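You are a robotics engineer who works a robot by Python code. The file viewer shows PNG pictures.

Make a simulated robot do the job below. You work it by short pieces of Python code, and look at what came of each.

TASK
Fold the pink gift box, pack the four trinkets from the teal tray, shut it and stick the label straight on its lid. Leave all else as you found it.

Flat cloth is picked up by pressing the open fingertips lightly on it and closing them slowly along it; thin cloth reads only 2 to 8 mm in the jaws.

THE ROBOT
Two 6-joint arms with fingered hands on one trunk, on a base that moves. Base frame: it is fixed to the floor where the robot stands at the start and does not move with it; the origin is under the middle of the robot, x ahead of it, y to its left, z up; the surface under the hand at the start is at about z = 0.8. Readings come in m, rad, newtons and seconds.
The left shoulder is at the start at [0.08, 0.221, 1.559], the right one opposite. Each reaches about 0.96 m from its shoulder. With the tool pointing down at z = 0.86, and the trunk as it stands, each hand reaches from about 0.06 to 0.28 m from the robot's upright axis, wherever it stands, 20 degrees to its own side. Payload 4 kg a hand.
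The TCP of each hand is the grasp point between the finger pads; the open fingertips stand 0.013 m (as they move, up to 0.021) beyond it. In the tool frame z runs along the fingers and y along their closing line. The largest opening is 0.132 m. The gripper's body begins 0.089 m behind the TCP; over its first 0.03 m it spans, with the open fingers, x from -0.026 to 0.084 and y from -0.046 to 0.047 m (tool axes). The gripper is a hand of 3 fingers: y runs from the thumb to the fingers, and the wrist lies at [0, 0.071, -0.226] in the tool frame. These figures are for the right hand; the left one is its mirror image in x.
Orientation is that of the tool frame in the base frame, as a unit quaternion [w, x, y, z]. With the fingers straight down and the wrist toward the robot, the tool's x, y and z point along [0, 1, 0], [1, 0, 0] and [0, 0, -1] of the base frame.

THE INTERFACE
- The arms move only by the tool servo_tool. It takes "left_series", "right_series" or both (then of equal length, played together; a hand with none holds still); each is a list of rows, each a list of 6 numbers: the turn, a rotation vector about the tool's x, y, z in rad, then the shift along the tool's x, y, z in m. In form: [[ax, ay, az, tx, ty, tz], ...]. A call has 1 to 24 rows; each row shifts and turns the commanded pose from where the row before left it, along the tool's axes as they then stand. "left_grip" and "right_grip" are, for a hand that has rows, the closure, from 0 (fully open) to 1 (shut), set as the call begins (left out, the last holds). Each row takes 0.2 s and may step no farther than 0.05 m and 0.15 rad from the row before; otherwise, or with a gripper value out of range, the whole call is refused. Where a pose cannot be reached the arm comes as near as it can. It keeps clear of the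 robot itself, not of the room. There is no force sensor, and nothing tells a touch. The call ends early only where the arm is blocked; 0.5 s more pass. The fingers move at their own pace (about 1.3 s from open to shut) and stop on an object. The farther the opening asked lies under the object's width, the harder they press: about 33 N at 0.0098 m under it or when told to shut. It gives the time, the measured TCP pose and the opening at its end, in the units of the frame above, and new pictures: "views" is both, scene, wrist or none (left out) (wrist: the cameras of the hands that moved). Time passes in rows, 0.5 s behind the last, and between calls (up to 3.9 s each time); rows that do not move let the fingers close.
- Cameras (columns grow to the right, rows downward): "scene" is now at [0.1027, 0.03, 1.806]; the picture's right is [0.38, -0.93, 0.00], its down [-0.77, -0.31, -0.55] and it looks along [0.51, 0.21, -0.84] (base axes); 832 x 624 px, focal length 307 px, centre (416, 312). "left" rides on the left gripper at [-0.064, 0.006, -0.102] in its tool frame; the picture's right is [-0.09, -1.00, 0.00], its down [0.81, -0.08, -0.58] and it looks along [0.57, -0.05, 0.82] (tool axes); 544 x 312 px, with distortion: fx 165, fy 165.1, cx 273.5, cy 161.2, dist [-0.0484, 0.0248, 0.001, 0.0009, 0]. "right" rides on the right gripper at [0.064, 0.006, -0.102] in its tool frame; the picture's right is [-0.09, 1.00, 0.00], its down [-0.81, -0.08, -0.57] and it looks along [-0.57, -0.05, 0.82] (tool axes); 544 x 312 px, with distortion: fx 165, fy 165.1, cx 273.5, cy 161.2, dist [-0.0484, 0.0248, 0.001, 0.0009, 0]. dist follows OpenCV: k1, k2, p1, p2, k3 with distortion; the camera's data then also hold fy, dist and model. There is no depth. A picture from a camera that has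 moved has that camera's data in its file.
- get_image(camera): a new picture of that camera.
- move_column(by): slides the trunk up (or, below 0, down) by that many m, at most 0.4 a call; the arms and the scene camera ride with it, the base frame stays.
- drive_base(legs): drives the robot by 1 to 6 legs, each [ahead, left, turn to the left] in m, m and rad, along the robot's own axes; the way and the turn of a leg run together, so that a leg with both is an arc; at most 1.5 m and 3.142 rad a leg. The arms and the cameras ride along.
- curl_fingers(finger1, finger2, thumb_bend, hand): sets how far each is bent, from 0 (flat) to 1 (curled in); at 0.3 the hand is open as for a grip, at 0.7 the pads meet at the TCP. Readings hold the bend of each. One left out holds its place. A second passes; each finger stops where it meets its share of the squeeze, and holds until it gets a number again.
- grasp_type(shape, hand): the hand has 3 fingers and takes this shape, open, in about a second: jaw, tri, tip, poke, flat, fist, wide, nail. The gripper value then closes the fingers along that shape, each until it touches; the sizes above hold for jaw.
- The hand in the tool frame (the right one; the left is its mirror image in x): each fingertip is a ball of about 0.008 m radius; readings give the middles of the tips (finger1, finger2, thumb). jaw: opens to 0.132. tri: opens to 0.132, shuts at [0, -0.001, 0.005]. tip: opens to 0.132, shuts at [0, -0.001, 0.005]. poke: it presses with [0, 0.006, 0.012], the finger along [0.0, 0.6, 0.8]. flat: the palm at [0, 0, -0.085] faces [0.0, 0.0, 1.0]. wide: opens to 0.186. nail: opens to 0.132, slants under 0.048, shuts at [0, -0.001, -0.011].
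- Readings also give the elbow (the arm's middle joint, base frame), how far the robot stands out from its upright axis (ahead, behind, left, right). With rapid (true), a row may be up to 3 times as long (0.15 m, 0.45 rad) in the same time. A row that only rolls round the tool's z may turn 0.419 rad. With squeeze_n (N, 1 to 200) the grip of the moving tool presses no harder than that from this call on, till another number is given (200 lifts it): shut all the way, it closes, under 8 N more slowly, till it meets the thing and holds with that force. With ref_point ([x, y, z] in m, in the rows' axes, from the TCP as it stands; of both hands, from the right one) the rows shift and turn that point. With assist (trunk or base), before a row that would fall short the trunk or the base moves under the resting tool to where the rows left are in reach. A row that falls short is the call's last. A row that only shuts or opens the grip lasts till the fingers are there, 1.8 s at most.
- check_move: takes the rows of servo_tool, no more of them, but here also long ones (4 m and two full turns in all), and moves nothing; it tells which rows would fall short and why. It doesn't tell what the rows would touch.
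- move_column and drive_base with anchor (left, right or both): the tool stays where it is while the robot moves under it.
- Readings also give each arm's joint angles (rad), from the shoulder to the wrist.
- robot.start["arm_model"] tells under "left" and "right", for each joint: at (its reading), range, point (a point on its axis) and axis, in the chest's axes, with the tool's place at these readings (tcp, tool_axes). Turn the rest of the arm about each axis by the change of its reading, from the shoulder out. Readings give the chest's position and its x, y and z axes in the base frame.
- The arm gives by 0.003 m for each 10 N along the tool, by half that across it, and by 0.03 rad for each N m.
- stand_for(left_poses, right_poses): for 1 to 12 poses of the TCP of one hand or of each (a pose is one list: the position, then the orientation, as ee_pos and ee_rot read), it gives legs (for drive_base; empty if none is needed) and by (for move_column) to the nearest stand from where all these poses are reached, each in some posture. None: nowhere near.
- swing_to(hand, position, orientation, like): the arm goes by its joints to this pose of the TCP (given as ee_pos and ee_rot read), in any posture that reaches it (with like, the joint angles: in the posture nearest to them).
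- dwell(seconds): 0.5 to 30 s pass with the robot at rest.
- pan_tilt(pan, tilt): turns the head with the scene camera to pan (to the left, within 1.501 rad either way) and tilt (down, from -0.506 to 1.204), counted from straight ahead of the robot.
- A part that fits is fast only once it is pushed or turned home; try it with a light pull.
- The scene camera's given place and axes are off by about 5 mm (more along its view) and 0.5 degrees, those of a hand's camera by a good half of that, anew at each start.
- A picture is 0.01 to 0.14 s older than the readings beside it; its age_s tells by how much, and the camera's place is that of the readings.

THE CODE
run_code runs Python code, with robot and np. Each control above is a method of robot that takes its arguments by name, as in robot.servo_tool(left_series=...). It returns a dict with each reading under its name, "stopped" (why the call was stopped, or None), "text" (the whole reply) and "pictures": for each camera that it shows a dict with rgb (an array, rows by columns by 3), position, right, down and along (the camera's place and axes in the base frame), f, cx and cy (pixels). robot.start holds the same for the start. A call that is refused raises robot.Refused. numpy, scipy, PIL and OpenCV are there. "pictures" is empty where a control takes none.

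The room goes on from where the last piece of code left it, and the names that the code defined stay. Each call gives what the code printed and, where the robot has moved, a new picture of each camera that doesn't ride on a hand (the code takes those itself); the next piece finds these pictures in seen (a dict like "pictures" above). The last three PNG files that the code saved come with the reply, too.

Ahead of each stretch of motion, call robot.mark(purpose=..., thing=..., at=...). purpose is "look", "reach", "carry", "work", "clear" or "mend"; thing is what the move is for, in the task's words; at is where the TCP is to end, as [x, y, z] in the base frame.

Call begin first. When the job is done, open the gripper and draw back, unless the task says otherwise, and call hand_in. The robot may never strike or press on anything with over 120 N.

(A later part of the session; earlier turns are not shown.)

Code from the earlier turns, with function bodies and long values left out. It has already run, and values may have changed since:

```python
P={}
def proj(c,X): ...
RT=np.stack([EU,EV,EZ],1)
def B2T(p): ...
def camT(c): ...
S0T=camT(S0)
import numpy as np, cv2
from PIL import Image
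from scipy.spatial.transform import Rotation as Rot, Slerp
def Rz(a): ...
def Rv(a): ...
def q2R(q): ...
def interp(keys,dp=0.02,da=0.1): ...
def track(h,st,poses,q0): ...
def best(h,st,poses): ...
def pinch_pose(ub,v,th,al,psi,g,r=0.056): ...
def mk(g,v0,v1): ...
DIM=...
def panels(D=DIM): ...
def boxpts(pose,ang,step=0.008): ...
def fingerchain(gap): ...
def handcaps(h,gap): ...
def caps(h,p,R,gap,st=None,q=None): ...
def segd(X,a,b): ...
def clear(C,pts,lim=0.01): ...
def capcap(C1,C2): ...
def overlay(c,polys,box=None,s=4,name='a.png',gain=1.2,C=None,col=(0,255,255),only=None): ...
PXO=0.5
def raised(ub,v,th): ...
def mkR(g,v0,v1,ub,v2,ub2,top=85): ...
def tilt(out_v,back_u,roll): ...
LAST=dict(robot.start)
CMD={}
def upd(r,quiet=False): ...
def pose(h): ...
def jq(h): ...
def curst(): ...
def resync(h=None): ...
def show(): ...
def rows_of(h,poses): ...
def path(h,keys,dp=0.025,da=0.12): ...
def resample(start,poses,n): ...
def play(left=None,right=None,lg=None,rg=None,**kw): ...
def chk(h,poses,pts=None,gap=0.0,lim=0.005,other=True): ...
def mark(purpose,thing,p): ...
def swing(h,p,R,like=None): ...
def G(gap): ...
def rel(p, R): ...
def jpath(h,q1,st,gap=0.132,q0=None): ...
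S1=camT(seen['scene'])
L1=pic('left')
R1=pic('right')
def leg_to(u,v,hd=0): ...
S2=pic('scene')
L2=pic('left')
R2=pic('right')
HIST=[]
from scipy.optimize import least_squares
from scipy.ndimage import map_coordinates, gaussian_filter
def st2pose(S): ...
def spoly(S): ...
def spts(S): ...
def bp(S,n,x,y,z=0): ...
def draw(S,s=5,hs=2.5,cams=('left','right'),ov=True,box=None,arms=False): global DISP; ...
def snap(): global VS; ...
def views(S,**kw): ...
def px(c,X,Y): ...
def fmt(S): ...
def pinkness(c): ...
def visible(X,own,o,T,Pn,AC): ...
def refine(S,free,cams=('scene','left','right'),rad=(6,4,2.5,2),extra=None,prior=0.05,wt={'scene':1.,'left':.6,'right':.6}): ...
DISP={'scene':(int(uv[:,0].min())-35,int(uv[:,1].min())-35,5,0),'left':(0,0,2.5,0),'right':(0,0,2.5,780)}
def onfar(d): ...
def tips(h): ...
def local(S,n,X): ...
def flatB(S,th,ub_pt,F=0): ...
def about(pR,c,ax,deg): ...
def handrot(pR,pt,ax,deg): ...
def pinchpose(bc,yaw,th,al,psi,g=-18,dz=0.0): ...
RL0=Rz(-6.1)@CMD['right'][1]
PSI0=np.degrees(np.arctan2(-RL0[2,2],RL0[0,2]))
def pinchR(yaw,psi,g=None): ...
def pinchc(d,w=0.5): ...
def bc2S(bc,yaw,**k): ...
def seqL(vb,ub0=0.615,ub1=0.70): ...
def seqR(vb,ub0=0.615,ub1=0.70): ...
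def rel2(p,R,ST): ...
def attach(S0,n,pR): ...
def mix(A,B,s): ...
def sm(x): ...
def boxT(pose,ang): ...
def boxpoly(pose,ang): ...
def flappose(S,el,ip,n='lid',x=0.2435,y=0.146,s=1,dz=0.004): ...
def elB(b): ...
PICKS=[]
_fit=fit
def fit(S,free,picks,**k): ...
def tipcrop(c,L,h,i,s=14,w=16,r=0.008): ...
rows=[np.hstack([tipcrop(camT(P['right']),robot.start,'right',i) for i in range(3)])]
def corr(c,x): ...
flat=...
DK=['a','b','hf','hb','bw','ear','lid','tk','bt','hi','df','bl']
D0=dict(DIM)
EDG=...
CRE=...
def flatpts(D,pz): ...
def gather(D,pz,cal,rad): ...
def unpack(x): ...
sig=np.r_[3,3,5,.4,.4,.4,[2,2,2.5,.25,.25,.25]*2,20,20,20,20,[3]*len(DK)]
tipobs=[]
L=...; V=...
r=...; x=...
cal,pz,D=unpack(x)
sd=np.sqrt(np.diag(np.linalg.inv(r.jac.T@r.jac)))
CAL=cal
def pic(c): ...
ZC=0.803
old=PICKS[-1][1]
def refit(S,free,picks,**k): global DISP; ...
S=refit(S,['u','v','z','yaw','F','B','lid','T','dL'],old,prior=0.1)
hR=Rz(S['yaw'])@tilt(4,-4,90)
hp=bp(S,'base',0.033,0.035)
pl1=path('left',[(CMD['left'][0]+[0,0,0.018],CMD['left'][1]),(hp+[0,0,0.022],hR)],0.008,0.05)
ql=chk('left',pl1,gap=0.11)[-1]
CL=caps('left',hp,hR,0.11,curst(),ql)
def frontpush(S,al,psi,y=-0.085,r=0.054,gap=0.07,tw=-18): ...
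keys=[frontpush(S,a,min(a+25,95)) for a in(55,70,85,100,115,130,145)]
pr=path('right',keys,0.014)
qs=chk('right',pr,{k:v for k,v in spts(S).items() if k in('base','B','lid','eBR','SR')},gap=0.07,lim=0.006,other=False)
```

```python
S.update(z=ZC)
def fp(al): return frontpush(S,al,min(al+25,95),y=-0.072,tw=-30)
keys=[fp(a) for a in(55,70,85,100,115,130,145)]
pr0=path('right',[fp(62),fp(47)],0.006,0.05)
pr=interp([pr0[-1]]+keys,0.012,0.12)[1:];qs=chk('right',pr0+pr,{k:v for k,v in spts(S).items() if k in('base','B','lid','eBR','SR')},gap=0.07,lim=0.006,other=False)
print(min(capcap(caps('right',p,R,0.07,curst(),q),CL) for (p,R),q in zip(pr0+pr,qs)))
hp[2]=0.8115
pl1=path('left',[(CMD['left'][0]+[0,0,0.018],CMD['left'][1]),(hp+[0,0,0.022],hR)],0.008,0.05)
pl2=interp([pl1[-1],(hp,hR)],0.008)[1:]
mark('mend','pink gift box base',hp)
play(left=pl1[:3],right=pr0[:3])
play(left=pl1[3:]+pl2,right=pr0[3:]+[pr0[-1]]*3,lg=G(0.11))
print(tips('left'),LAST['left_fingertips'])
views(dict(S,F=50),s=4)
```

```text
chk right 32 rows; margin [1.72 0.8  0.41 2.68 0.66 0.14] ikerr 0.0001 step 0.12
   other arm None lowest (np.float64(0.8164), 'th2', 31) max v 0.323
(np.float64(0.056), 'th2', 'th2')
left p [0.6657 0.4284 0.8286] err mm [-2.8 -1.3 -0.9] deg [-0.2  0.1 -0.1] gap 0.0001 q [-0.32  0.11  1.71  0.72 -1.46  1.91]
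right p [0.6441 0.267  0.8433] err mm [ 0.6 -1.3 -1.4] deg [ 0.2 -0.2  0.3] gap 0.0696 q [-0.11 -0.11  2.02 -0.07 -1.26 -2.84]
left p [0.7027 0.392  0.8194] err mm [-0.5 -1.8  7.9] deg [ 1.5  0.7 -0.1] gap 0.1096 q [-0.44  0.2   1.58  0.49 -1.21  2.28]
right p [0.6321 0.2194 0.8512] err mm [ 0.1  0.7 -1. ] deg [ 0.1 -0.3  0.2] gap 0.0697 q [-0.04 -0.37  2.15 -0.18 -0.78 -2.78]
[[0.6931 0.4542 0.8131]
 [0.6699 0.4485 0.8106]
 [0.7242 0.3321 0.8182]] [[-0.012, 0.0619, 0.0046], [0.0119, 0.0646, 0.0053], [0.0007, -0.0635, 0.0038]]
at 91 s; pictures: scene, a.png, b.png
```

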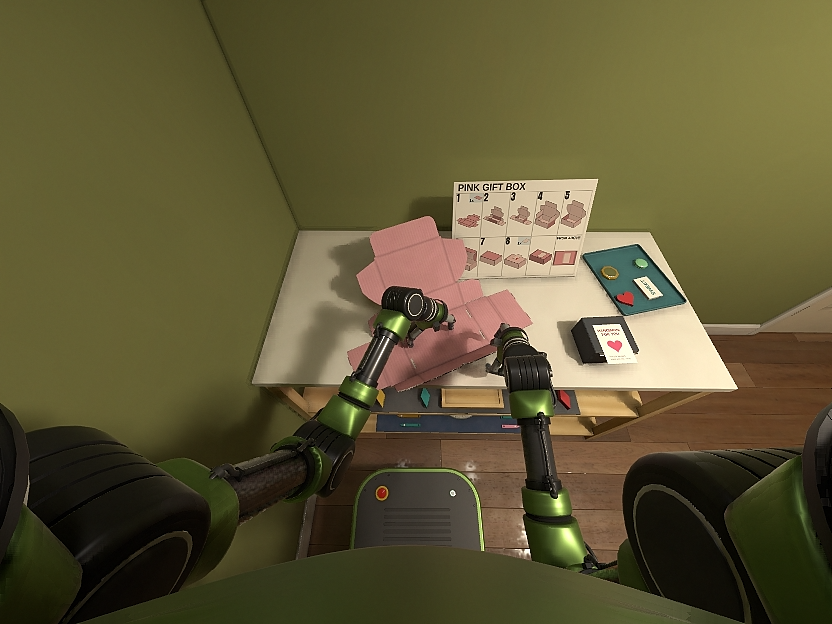

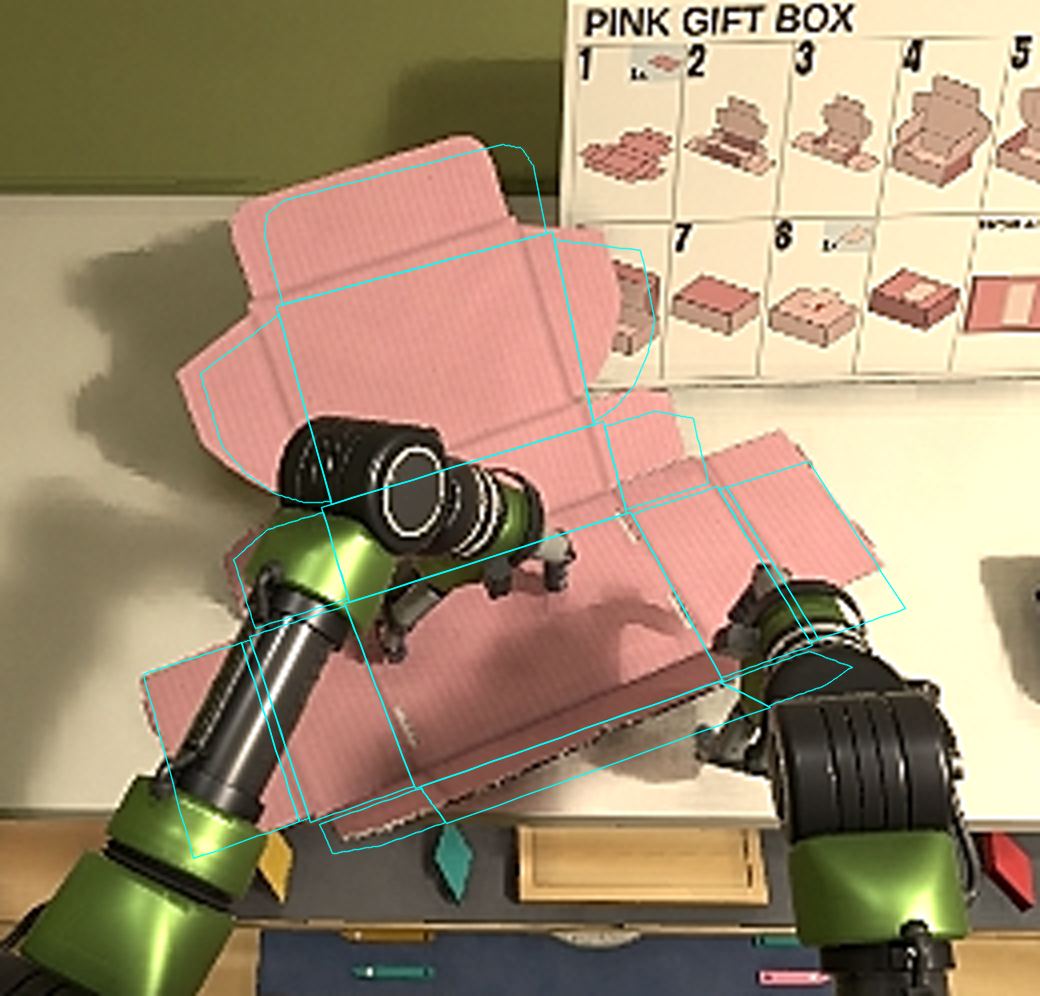

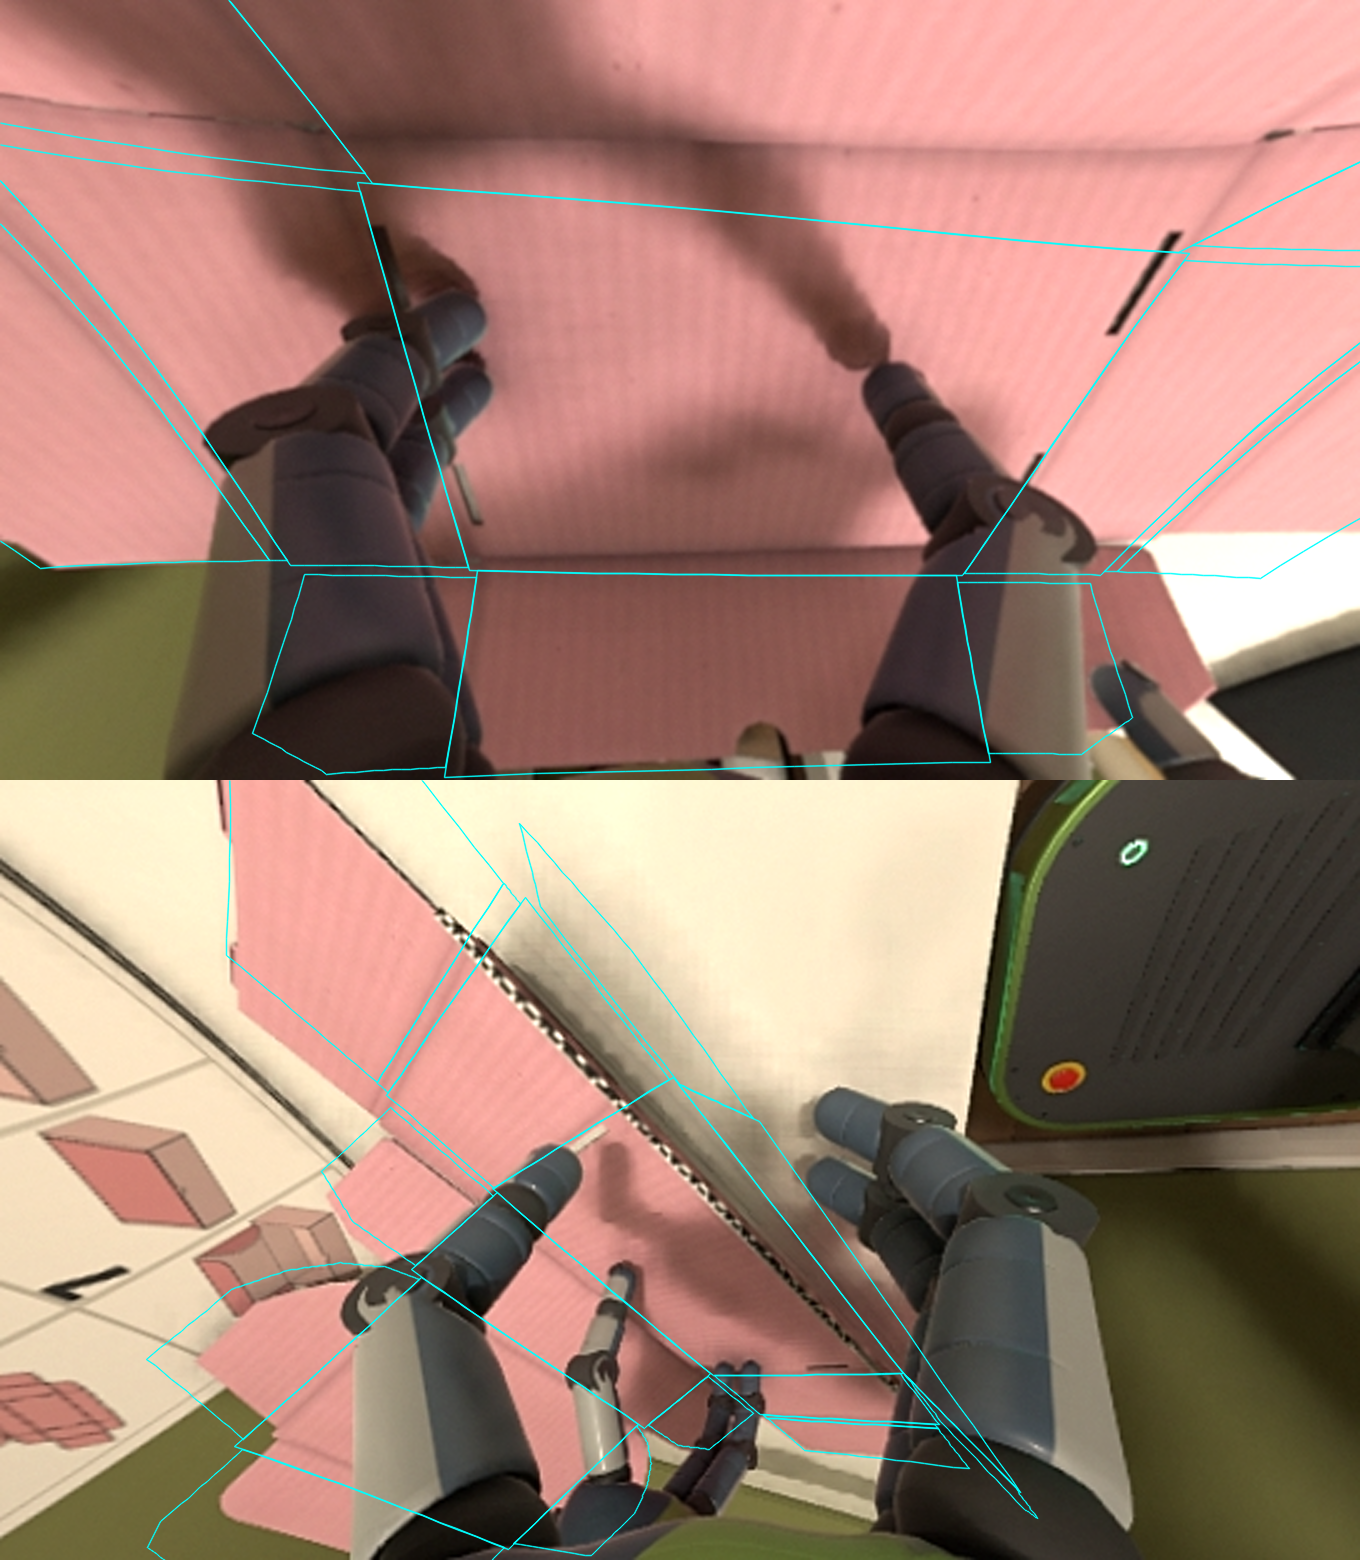

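```python
import inspect
snap()
views(dict(S,u=.695,v=.355,yaw=23.5,F=50,B=43,lid=3),s=4)
print(DISP); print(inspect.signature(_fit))
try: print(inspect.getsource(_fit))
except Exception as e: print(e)
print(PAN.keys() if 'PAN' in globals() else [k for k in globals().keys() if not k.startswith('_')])
```

```text
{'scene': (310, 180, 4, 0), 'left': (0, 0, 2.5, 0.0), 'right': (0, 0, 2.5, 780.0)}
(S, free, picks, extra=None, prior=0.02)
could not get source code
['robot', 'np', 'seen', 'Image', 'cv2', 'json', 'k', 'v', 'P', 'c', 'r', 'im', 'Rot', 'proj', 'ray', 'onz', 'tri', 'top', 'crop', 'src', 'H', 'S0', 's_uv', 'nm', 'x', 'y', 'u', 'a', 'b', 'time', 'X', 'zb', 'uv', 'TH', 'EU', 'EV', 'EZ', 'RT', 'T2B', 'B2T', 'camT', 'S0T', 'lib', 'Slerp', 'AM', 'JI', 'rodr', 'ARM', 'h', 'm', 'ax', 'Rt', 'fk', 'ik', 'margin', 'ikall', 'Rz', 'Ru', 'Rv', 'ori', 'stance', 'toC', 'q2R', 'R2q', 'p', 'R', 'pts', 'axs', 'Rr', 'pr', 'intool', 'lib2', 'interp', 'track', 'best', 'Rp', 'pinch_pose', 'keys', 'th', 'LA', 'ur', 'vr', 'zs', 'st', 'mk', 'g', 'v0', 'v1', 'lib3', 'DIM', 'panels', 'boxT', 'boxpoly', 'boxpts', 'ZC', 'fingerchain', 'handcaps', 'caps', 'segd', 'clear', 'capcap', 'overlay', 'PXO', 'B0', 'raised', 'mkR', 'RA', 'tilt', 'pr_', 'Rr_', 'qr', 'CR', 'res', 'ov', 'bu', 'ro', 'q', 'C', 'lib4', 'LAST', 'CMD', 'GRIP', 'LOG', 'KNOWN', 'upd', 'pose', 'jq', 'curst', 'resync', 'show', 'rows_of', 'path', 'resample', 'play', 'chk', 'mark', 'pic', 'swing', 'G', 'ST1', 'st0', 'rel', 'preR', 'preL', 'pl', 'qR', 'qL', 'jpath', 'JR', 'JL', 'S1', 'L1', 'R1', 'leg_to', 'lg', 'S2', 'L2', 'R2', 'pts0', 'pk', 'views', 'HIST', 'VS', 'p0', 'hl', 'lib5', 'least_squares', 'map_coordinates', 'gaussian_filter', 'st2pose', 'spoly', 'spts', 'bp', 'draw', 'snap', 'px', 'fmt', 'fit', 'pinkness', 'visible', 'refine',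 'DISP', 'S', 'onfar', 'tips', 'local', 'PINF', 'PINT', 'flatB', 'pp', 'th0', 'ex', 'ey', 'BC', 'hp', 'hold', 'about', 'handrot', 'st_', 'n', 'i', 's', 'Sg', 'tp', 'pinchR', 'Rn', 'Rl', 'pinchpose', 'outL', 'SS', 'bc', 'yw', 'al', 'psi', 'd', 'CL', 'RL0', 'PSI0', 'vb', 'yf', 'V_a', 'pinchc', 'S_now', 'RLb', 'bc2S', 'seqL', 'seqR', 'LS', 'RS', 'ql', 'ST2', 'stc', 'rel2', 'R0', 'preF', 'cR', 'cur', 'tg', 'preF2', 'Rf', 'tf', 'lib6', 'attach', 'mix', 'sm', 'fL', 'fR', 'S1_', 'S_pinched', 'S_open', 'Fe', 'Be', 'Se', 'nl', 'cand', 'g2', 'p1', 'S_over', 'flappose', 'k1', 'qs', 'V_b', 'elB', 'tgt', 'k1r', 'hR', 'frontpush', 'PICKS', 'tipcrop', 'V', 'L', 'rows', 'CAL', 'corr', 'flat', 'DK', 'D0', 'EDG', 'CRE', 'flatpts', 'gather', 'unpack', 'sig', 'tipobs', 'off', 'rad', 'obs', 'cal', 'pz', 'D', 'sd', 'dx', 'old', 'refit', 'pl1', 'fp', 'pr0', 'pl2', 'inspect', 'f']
at 91 s; pictures: a.png, b.png
```

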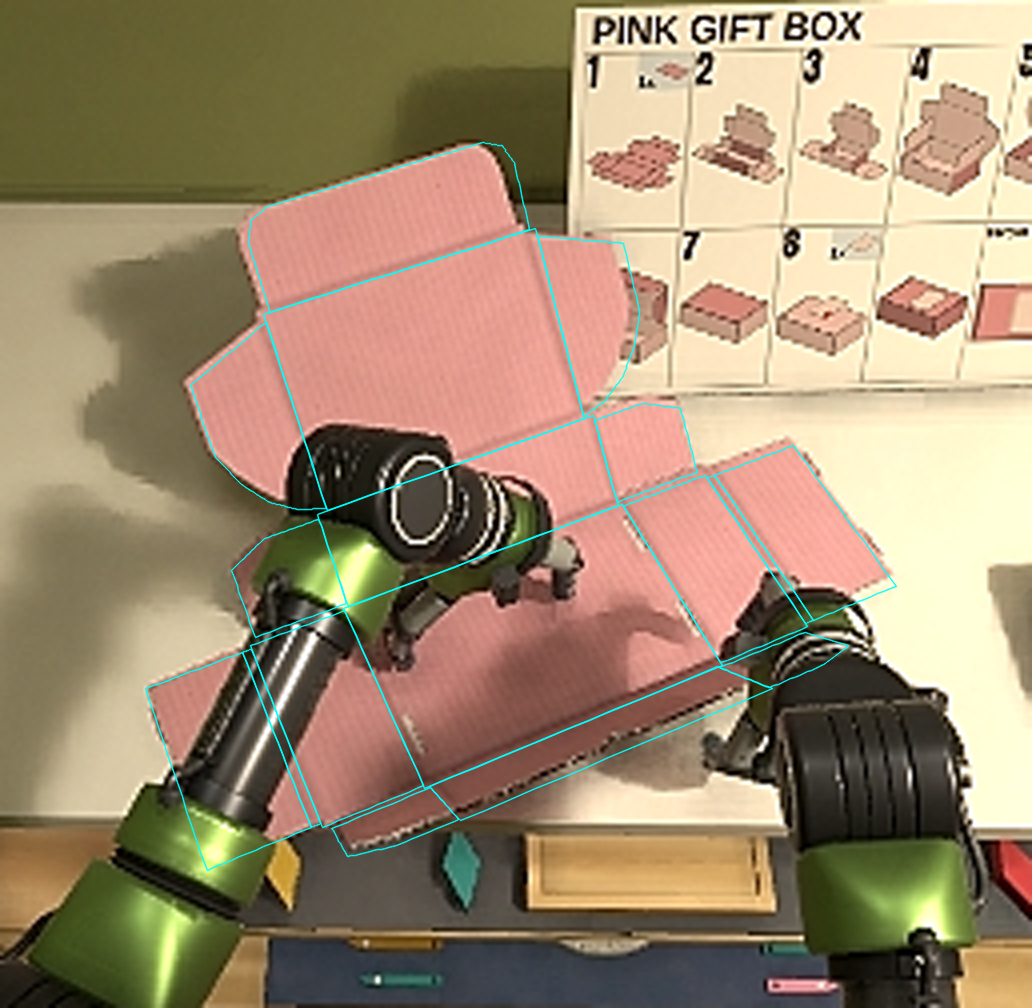

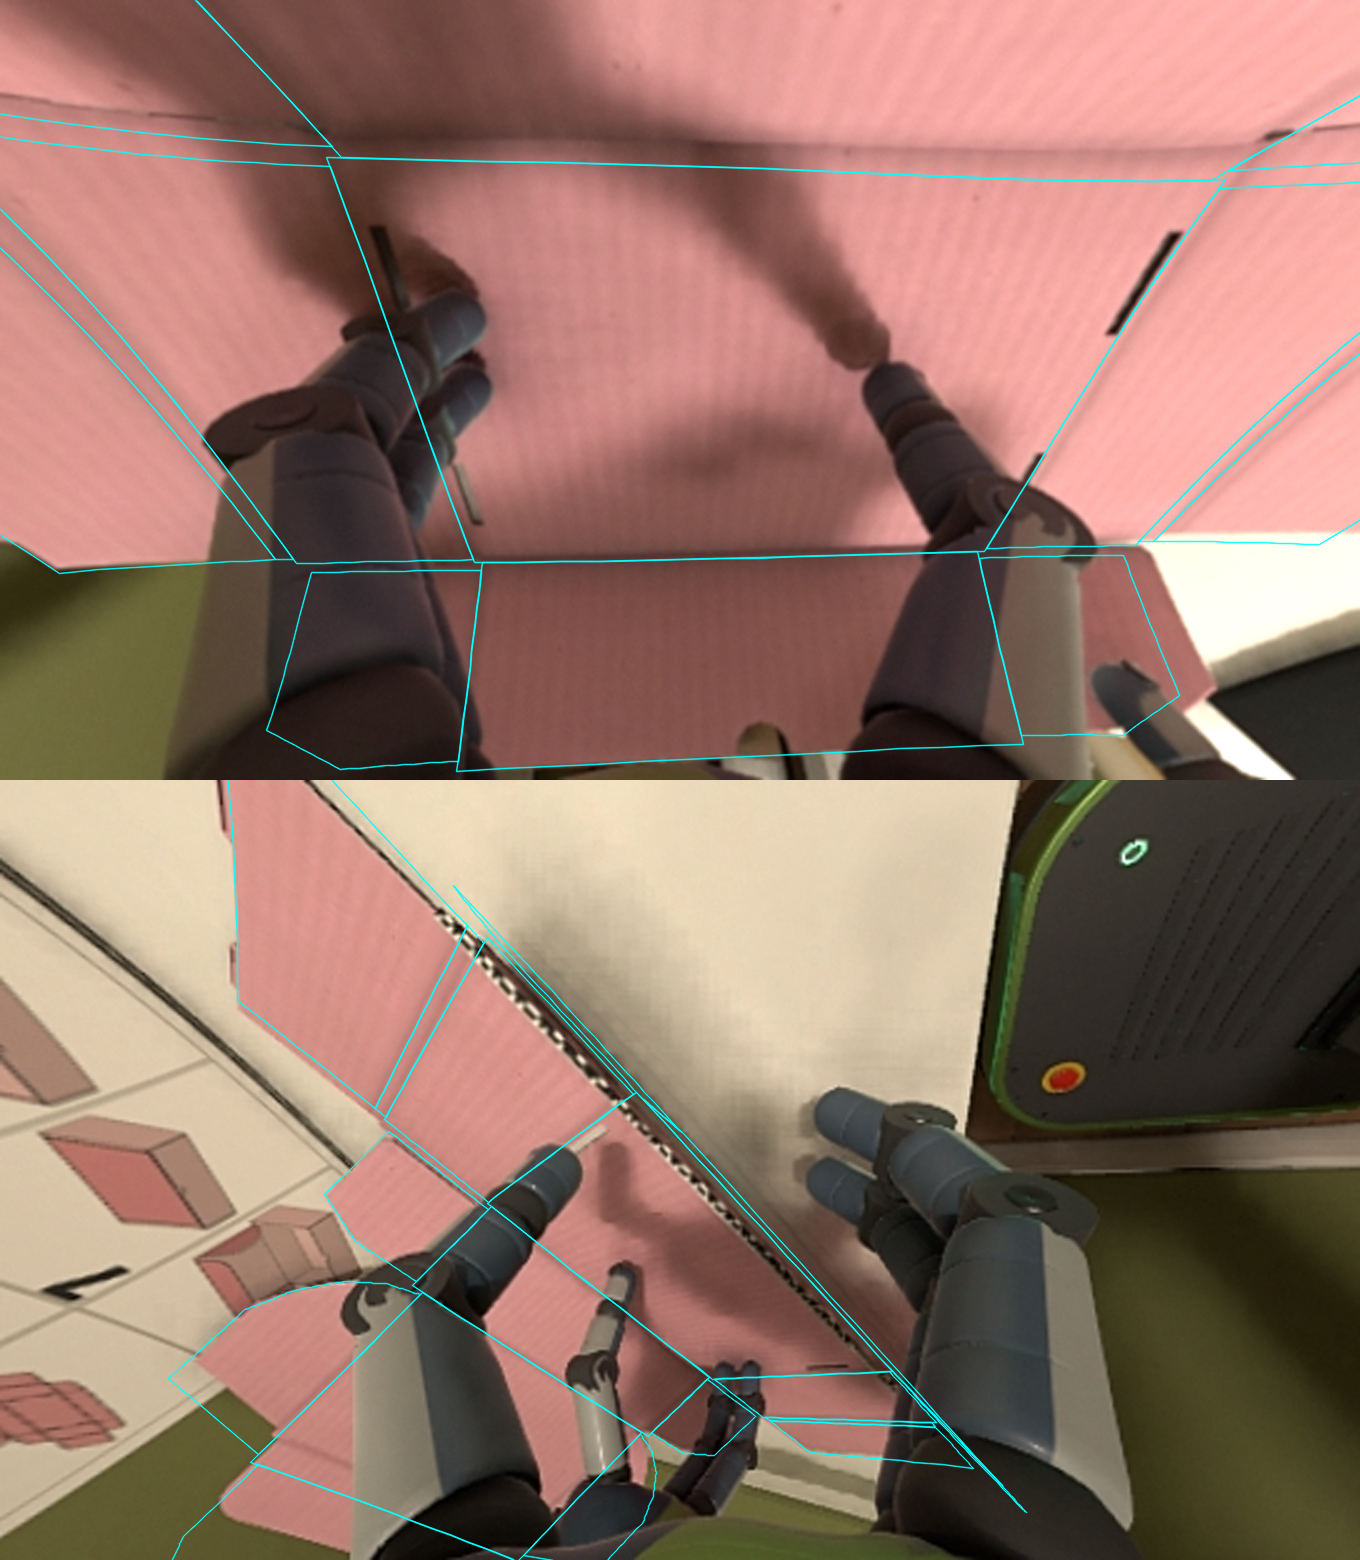

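```python
Pn=panels(DIM) if callable(panels) else panels
try:
    for k_,v_ in (Pn.items() if isinstance(Pn,dict) else enumerate(Pn)): print(k_,[np.round(x,4).tolist() if isinstance(x,np.ndarray) else x for x in (v_ if not isinstance(v_,dict) else v_.values())])
except Exception as e: print(e,Pn)
S=fit(dict(S,u=.695,v=.355,yaw=23.5,F=52,B=43,lid=3),['u','v','yaw','F','B','lid','dL'],[('scene','lid',2,249+10,302+12),('scene','lid',3,514+8,218+10),('scene','dL',5,183,380),('scene','IR',2,790,437),('scene','IR',3,893,573),('scene','IL',2,145,686),('left','base',2,325,130),('left','base',1,1262,141),('right','IR',2,238,1008),('right','base',1,480,1202),
 ('right','F',('e',2),700,1180),('right','F',('e',2),800,1290),('scene','F',('e',2),560,757)])
print(S)
views(S,s=4)
```

```text
base [None, None, None, [(-0.0772, -0.1187), (0.0772, -0.1187), (0.0772, 0.1187), (-0.0772, 0.1187)]]
F ['base', (-0.0772, 0), (0, 1), [(-0.0772, -0.1151), (-0.0772, 0.1151), (-0.1527, 0.1151), (-0.1527, -0.1151)]]
B ['base', (0.0772, 0), (0, -1), [(0.0772, -0.1151), (0.0772, 0.1151), (0.1522, 0.1151), (0.1522, -0.1151)]]
lid ['B', (0.1522, 0), (0, -1), [(0.1522, -0.1073), (0.1522, 0.1073), (0.30269999999999997, 0.1073), (0.30269999999999997, -0.1073)]]
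T ['lid', (0.30269999999999997, 0), (0, -1), [(0.30269999999999997, -0.1027), (0.30269999999999997, 0.1027), (0.35239999999999994, 0.1027), (0.36639999999999995, 0.0967), (0.37239999999999995, 0.0827), (0.37239999999999995, -0.0827), (0.36639999999999995, -0.0967), (0.35239999999999994, -0.1027)]]
eFL ['F', (0, 0.1151), (1, 0), [(-0.08020000000000001, 0.1151), (-0.08020000000000001, 0.1881), (-0.1357, 0.1881), (-0.1497, 0.1581), (-0.1497, 0.1151)]]
eBL ['B', (0, 0.1151), (1, 0), [(0.08020000000000001, 0.1151), (0.08020000000000001, 0.1881), (0.1342, 0.1881), (0.1482, 0.1581), (0.1482, 0.1151)]]
SL ['base', (0, 0.1187), (1, 0), [(-0.0752, 0.1187), (0.0752, 0.1187), (0.0752, 0.19369999999999998), (-0.0752, 0.19369999999999998)]]
tL ['SL', (0, 0.19369999999999998), (1, 0), [(-0.0722, 0.19369999999999998), (0.0722, 0.19369999999999998), (0.0722, 0.2007), (-0.0722, 0.2007)]]
IL ['tL', (0, 0.2007), (1, 0), [(-0.0722, 0.2007), (0.0722, 0.2007), (0.0722, 0.2747), (-0.0722, 0.2747)]]
dL ['lid', (0, 0.1073), (1, 0), [(0.1542, 0.1073), (0.1602, 0.1273), (0.1732, 0.1463), (0.1932, 0.1623), (0.2182, 0.1736), (0.27169999999999994, 0.1736), (0.29669999999999996, 0.1073)]]
eFR ['F', (0, -0.1151), (-1, 0), [(-0.08020000000000001, -0.1151), (-0.08020000000000001, -0.1881), (-0.1357, -0.1881), (-0.1497, -0.1581), (-0.1497, -0.1151)]]
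eBR ['B', (0, -0.1151), (-1, 0), [(0.08020000000000001, -0.1151), (0.08020000000000001, -0.1881), (0.1342, -0.1881), (0.1482, -0.1581), (0.1482, -0.1151)]]
SR ['base', (0, -0.1187), (-1, 0), [(-0.0752, -0.1187), (0.0752, -0.1187), (0.0752, -0.19369999999999998), (-0.0752, -0.19369999999999998)]]
tR ['SR', (0, -0.19369999999999998), (-1, 0), [(-0.0722, -0.19369999999999998), (0.0722, -0.19369999999999998), (0.0722, -0.2007), (-0.0722, -0.2007)]]
IR ['tR', (0, -0.2007), (-1, 0), [(-0.0722, -0.2007), (0.0722, -0.2007), (0.0722, -0.2747), (-0.0722, -0.2747)]]
dR ['lid', (0, -0.1073), (-1, 0), [(0.1542, -0.1073), (0.1602, -0.1273), (0.1732, -0.1463), (0.1932, -0.1623), (0.2182, -0.1736), (0.27169999999999994, -0.1736), (0.29669999999999996, -0.1073)]]
fit rms 0.68 {'u': 0.7022, 'v': 0.3552, 'z': 0.803, 'yaw': 24.1, 'pitch': 0.0, 'roll': 0.0, 'F': 49.7, 'B': 26.9, 'lid': 19.1, 'dL': -8.6, 'SL': 0.4, 'T': 3.6}
   res [-0.2 -0.2 -0.  -0.1  0.5  0.3 -0.4 -0.3 -0.2  0.3  0.3 -0.8 -0.4  0.1  0.   0.3 -1.9  0.2 -0.1  0.9  0.9 -0.7 -2.4]
{'u': np.float64(0.7021725346883947), 'v': np.float64(0.3552173810106633), 'z': 0.803, 'yaw': np.float64(24.088496118444176), 'pitch': 0, 'roll': 0, 'F': np.float64(49.7262113140597), 'B': np.float64(26.85808984266919), 'lid': np.float64(19.063540453394822), 'dL': np.float64(-8.64811441714388), 'SL': np.float64(0.39862151433834203), 'T': np.float64(3.5926869518870017)}
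at 91 s; pictures: a.png, b.png
```

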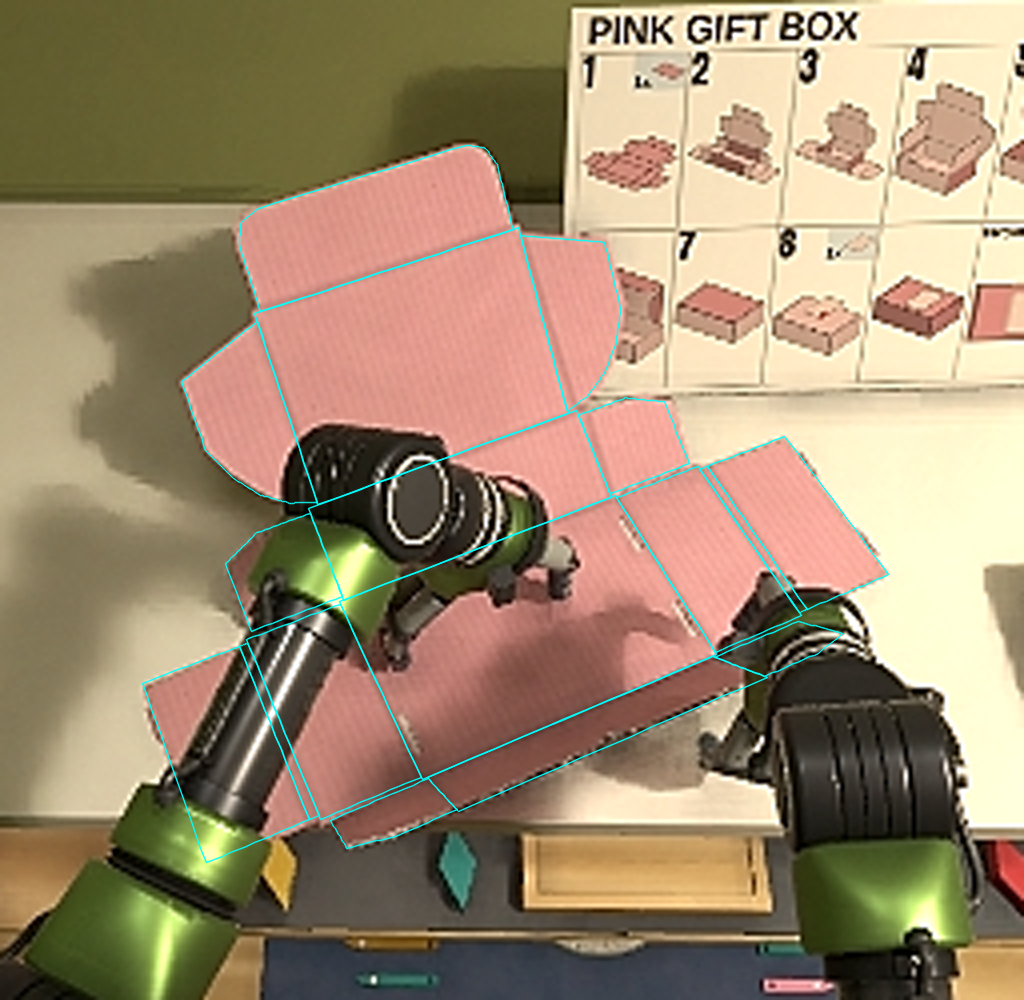

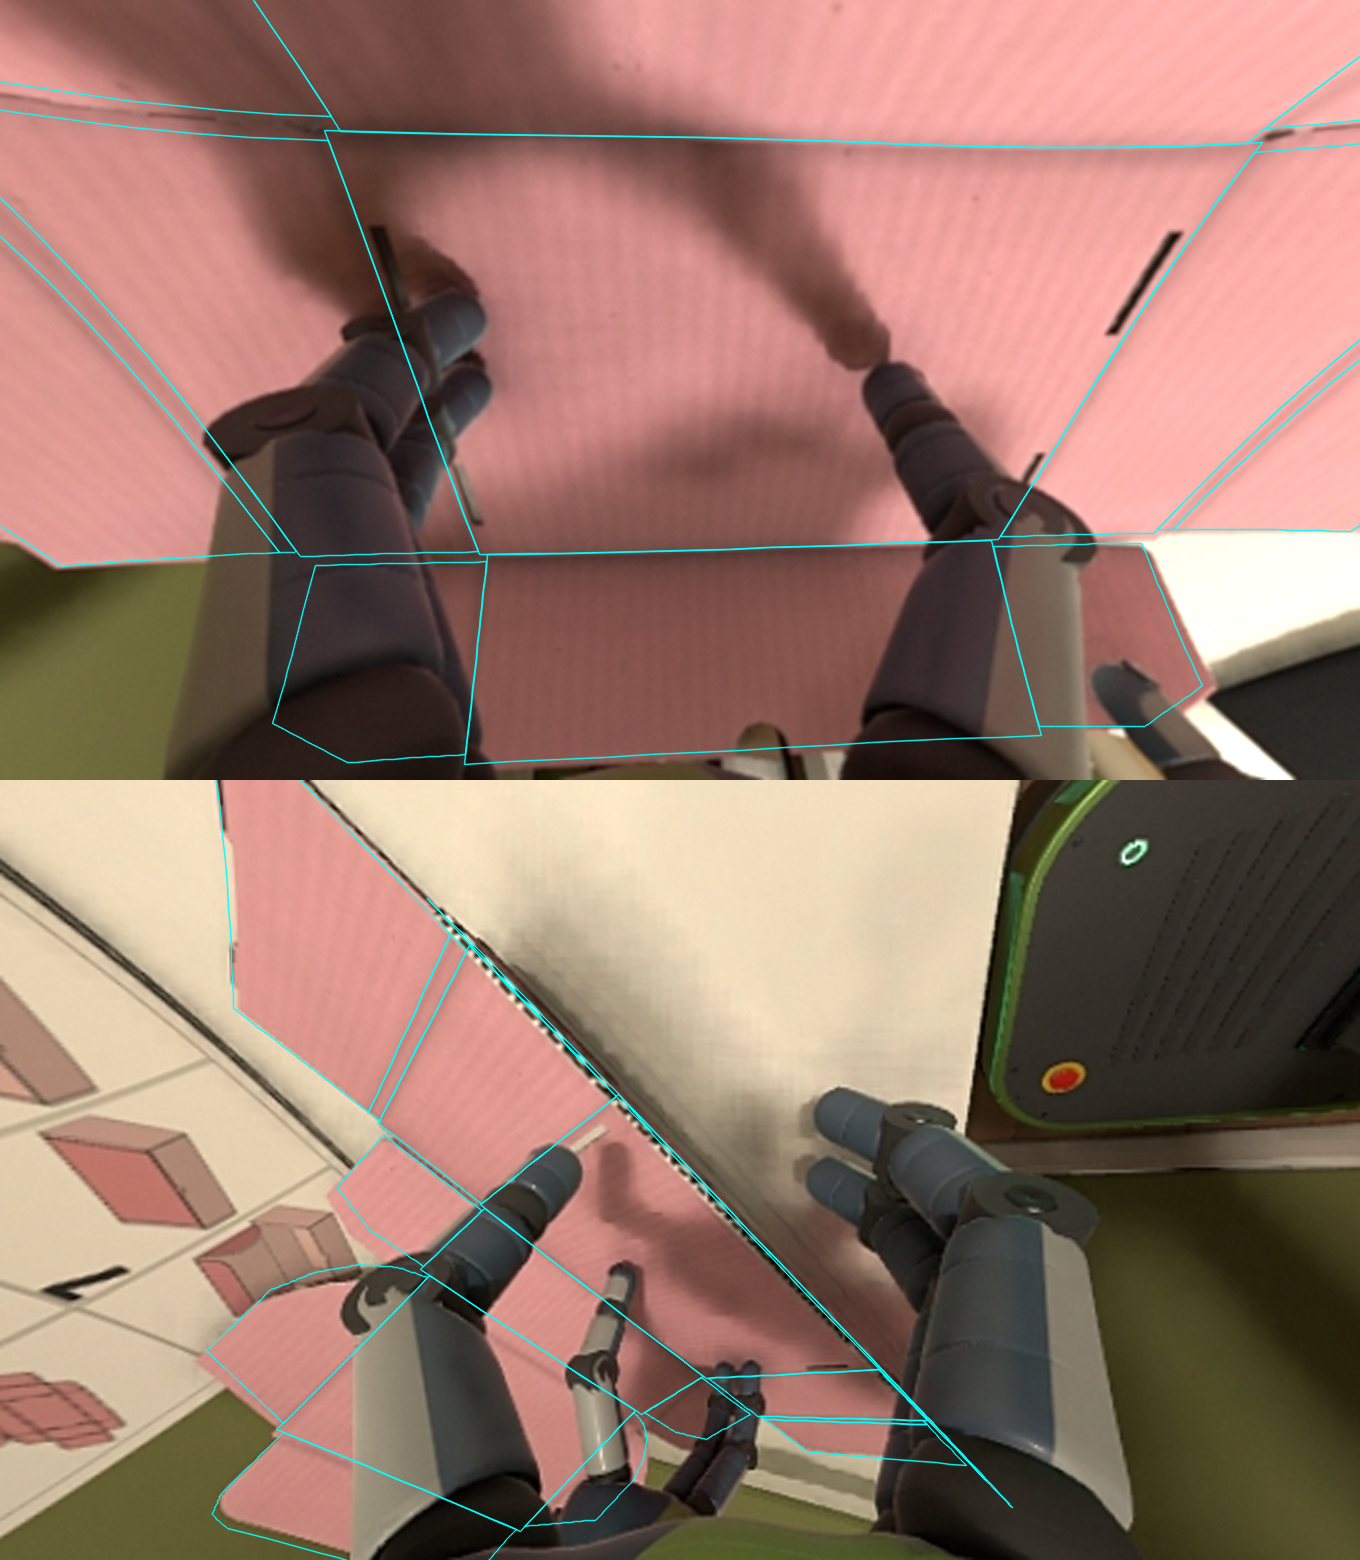

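```python
S=fit(dict(S,B=40,lid=5,dL=3,dR=3),['u','v','yaw','F','B','lid','dL'],[('scene','lid',2,256,313),('scene','lid',3,519,229),('scene','dL',5,181,382),('scene','IR',2,786,437),('scene','IR',3,888,575),('scene','IL',2,143,685),('left','base',2,325,130),('left','base',1,1262,141),('right','IR',2,238,1008),('right','base',1,480,1202),
 ('right','eBR',2,328,1195),('right','dR',5,197,1357),('right','lid',3,272,1437),('right','eFR',2,436,912),('left','eFR',2,1215,688),
 ('right','F',('e',2),700,1180),('right','F',('e',2),800,1290),('scene','F',('e',2),556,757)])
print(tips('left'),tips('right'),sep='\n')
print([local(S,'base',t).round(4) for t in tips('left')])
print([local(S,'F',t).round(4) for t in tips('right')])
print(pose('left'),CMD['left'])
views(S,s=4)
```

```text
fit rms 1.41 {'u': 0.7021, 'v': 0.3556, 'z': 0.803, 'yaw': 24.1, 'pitch': 0.0, 'roll': 0.0, 'F': 50.3, 'B': 33.8, 'lid': 9.2, 'dL': 3.1, 'SL': 0.4, 'T': 3.6, 'dR': 3.0}
   res [-0.7 -0.7 -0.4 -1.1  0.  -0.5 -0.5 -0.2 -0.  -0.2 -0.4 -0.5 -1.  -0.1 -0.6  0.3 -1.6  0.4  0.1  1.1  0.7 -1.1 -1.1  1.2  0.4 -1.5 -3.9 -4.1 -4.7 -0.8  2.1
  0.2 -2.1]
[[0.6931 0.4542 0.8131]
 [0.6699 0.4485 0.8106]
 [0.7242 0.3321 0.8182]]
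[[0.5917 0.2174 0.8324]
 [0.5961 0.2403 0.8348]
 [0.6738 0.2103 0.861 ]]
[array([0.0321, 0.0937, 0.0101]), array([0.0085, 0.0979, 0.0076]), array([ 0.0106, -0.0304,  0.0152])]
[array([-0.1509, -0.0811, -0.0427]), array([-0.1442, -0.062 , -0.031 ]), array([-0.1269, -0.1211,  0.031 ])]
(array([0.7027, 0.392 , 0.8194]), array([[-0.9361, -0.3429,  0.078 ],
       [-0.345 ,  0.9385, -0.0156],
       [-0.0679, -0.0415, -0.9968]])) (array([0.7033, 0.3938, 0.8115]), array([[-0.9349, -0.3434,  0.0894],
       [-0.348 ,  0.9366, -0.0412],
       [-0.0696, -0.0696, -0.9951]]))
at 91 s; pictures: a.png, b.png
```

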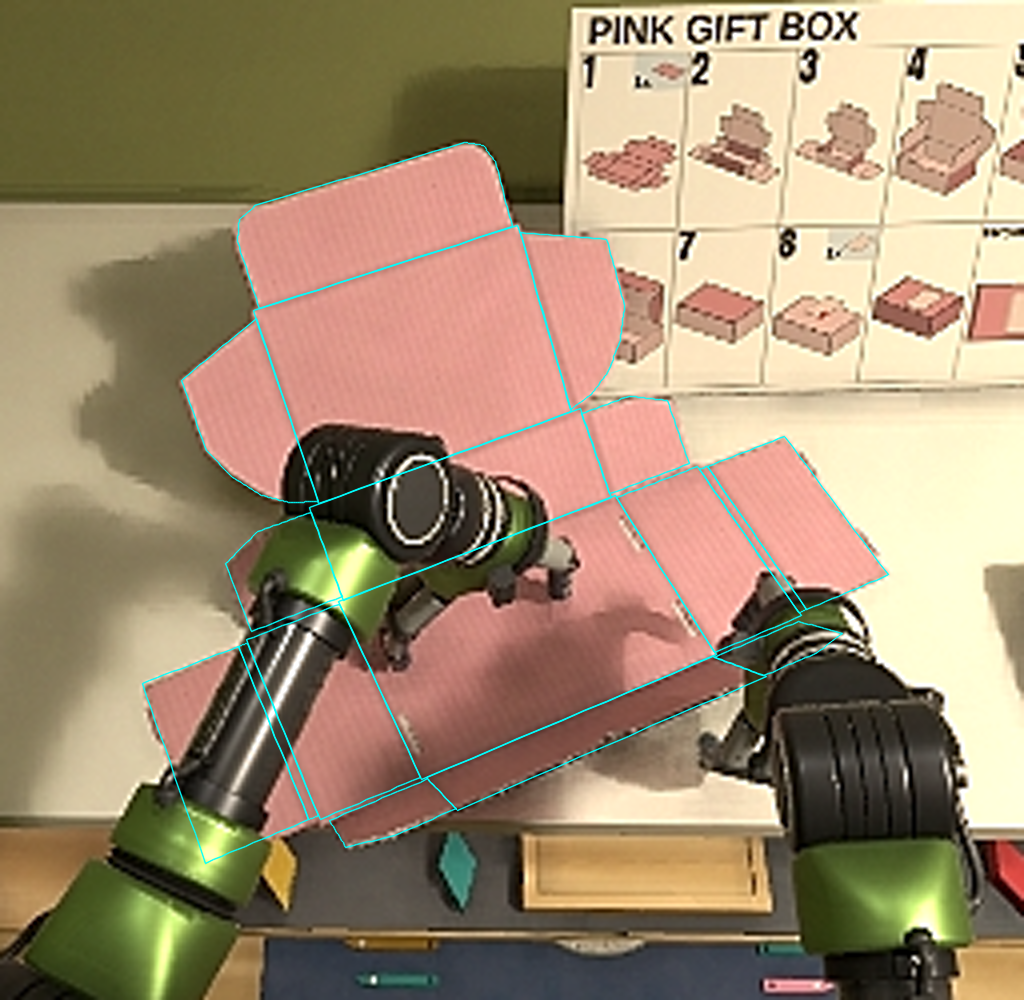

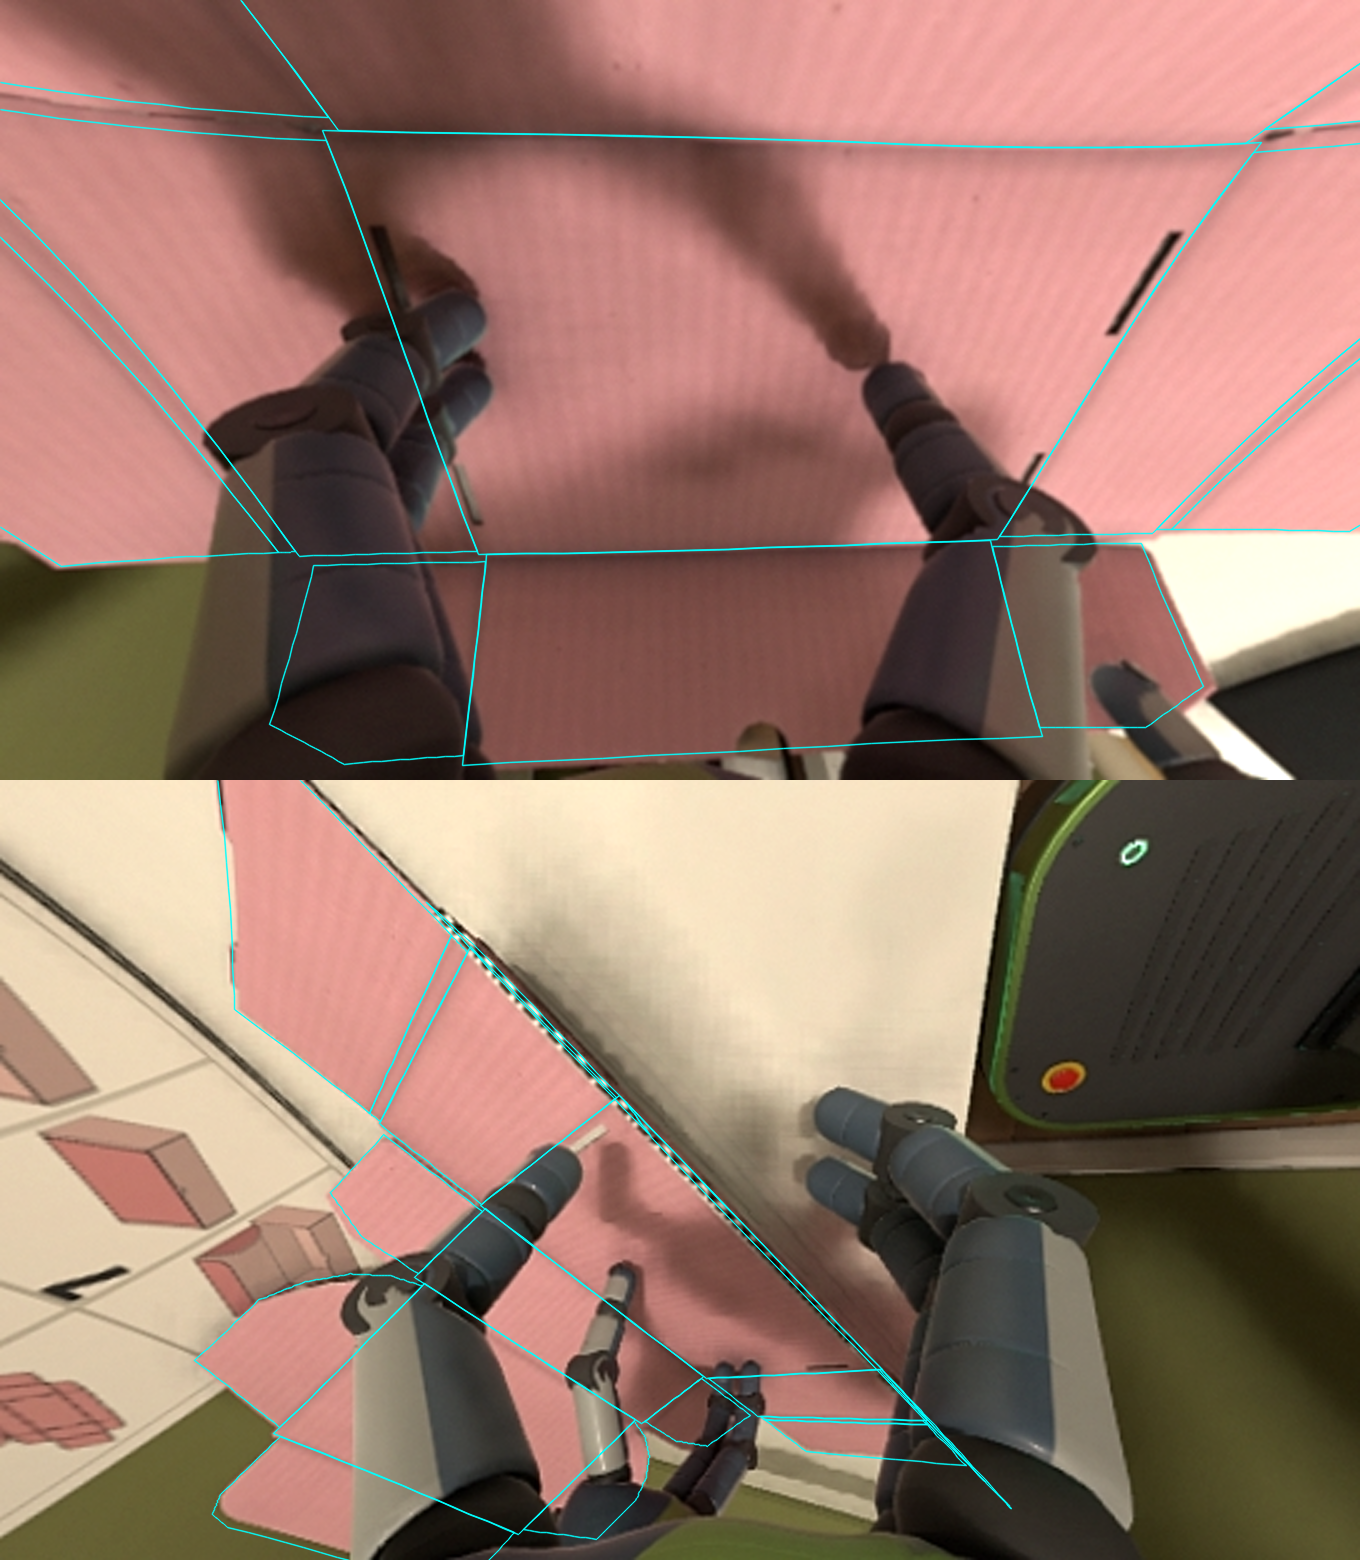

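```python
S['dR']=3;S['SL']=0
hR2=Rz(20.3)@tilt(-0.5,-2,90)
pc,Rc=CMD['left']
f2=pc+Rc@np.array(LAST['left_fingertips'][1])
pL=f2-hR2@np.array(LAST['left_fingertips'][1]);pL[2]=0.8103
print(pL,(np.array(LAST['left_fingertips'])@hR2.T+pL).round(4))
plL=path('left',[(pL,hR2)],dp=0.004,da=0.03);print(len(plL))
print(chk('left',plL,gap=0.11))
keysF=[fp(a) for a in (50,65,80,95,110,125,137,145)]
plR=path('right',keysF,dp=0.014,da=0.1);print(len(plR))
r_=chk('right',plR,gap=0.07);print(r_)
for a in (50,95,125,145):
    p,R=fp(a);tp=np.array(LAST['right_fingertips'])@R.T+p
    print(a,[local(dict(S,F=a),'F',t).round(4).tolist() for t in tp],[local(S,'base',t).round(3).tolist() for t in tp])
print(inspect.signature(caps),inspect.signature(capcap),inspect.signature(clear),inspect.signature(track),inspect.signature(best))
```

```text
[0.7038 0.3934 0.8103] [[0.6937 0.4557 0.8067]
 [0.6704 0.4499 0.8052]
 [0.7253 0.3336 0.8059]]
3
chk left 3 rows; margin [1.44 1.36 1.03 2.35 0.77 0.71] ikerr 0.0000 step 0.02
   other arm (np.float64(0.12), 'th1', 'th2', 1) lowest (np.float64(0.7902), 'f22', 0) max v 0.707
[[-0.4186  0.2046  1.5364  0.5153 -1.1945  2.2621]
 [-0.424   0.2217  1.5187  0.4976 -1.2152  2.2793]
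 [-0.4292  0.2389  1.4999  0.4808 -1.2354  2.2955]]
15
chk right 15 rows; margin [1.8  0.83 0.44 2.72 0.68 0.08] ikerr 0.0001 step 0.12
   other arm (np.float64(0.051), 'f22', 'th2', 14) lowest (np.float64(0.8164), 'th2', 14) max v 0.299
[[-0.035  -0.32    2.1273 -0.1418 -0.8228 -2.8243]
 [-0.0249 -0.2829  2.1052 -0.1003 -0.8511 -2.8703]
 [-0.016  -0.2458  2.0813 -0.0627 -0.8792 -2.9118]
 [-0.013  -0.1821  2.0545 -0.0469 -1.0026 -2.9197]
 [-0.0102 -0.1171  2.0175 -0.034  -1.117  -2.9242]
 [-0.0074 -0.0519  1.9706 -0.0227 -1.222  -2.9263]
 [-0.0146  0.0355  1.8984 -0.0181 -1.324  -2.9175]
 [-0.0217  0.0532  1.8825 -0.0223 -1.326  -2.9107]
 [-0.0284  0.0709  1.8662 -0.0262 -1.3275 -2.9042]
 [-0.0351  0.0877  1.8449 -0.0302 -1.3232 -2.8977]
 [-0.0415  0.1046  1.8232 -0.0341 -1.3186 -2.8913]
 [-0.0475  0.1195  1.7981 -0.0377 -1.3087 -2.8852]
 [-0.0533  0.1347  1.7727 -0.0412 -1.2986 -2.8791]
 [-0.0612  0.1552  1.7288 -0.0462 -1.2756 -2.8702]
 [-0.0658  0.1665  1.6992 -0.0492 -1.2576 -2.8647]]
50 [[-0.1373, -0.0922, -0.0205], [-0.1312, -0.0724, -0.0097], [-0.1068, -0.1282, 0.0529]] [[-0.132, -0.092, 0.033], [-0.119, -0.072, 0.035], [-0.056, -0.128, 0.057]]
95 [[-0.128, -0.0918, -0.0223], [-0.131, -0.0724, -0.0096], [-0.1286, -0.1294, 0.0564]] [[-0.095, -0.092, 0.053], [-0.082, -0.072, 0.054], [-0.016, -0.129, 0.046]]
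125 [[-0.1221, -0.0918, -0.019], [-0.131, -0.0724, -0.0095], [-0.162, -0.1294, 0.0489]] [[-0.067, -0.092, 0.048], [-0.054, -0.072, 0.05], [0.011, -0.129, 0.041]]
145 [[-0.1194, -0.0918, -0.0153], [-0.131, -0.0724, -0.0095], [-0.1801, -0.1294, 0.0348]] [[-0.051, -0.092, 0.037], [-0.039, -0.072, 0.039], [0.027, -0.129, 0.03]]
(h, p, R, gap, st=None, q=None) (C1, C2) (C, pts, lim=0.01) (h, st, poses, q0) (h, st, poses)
at 91 s; pictures: none, as the robot has not moved
```

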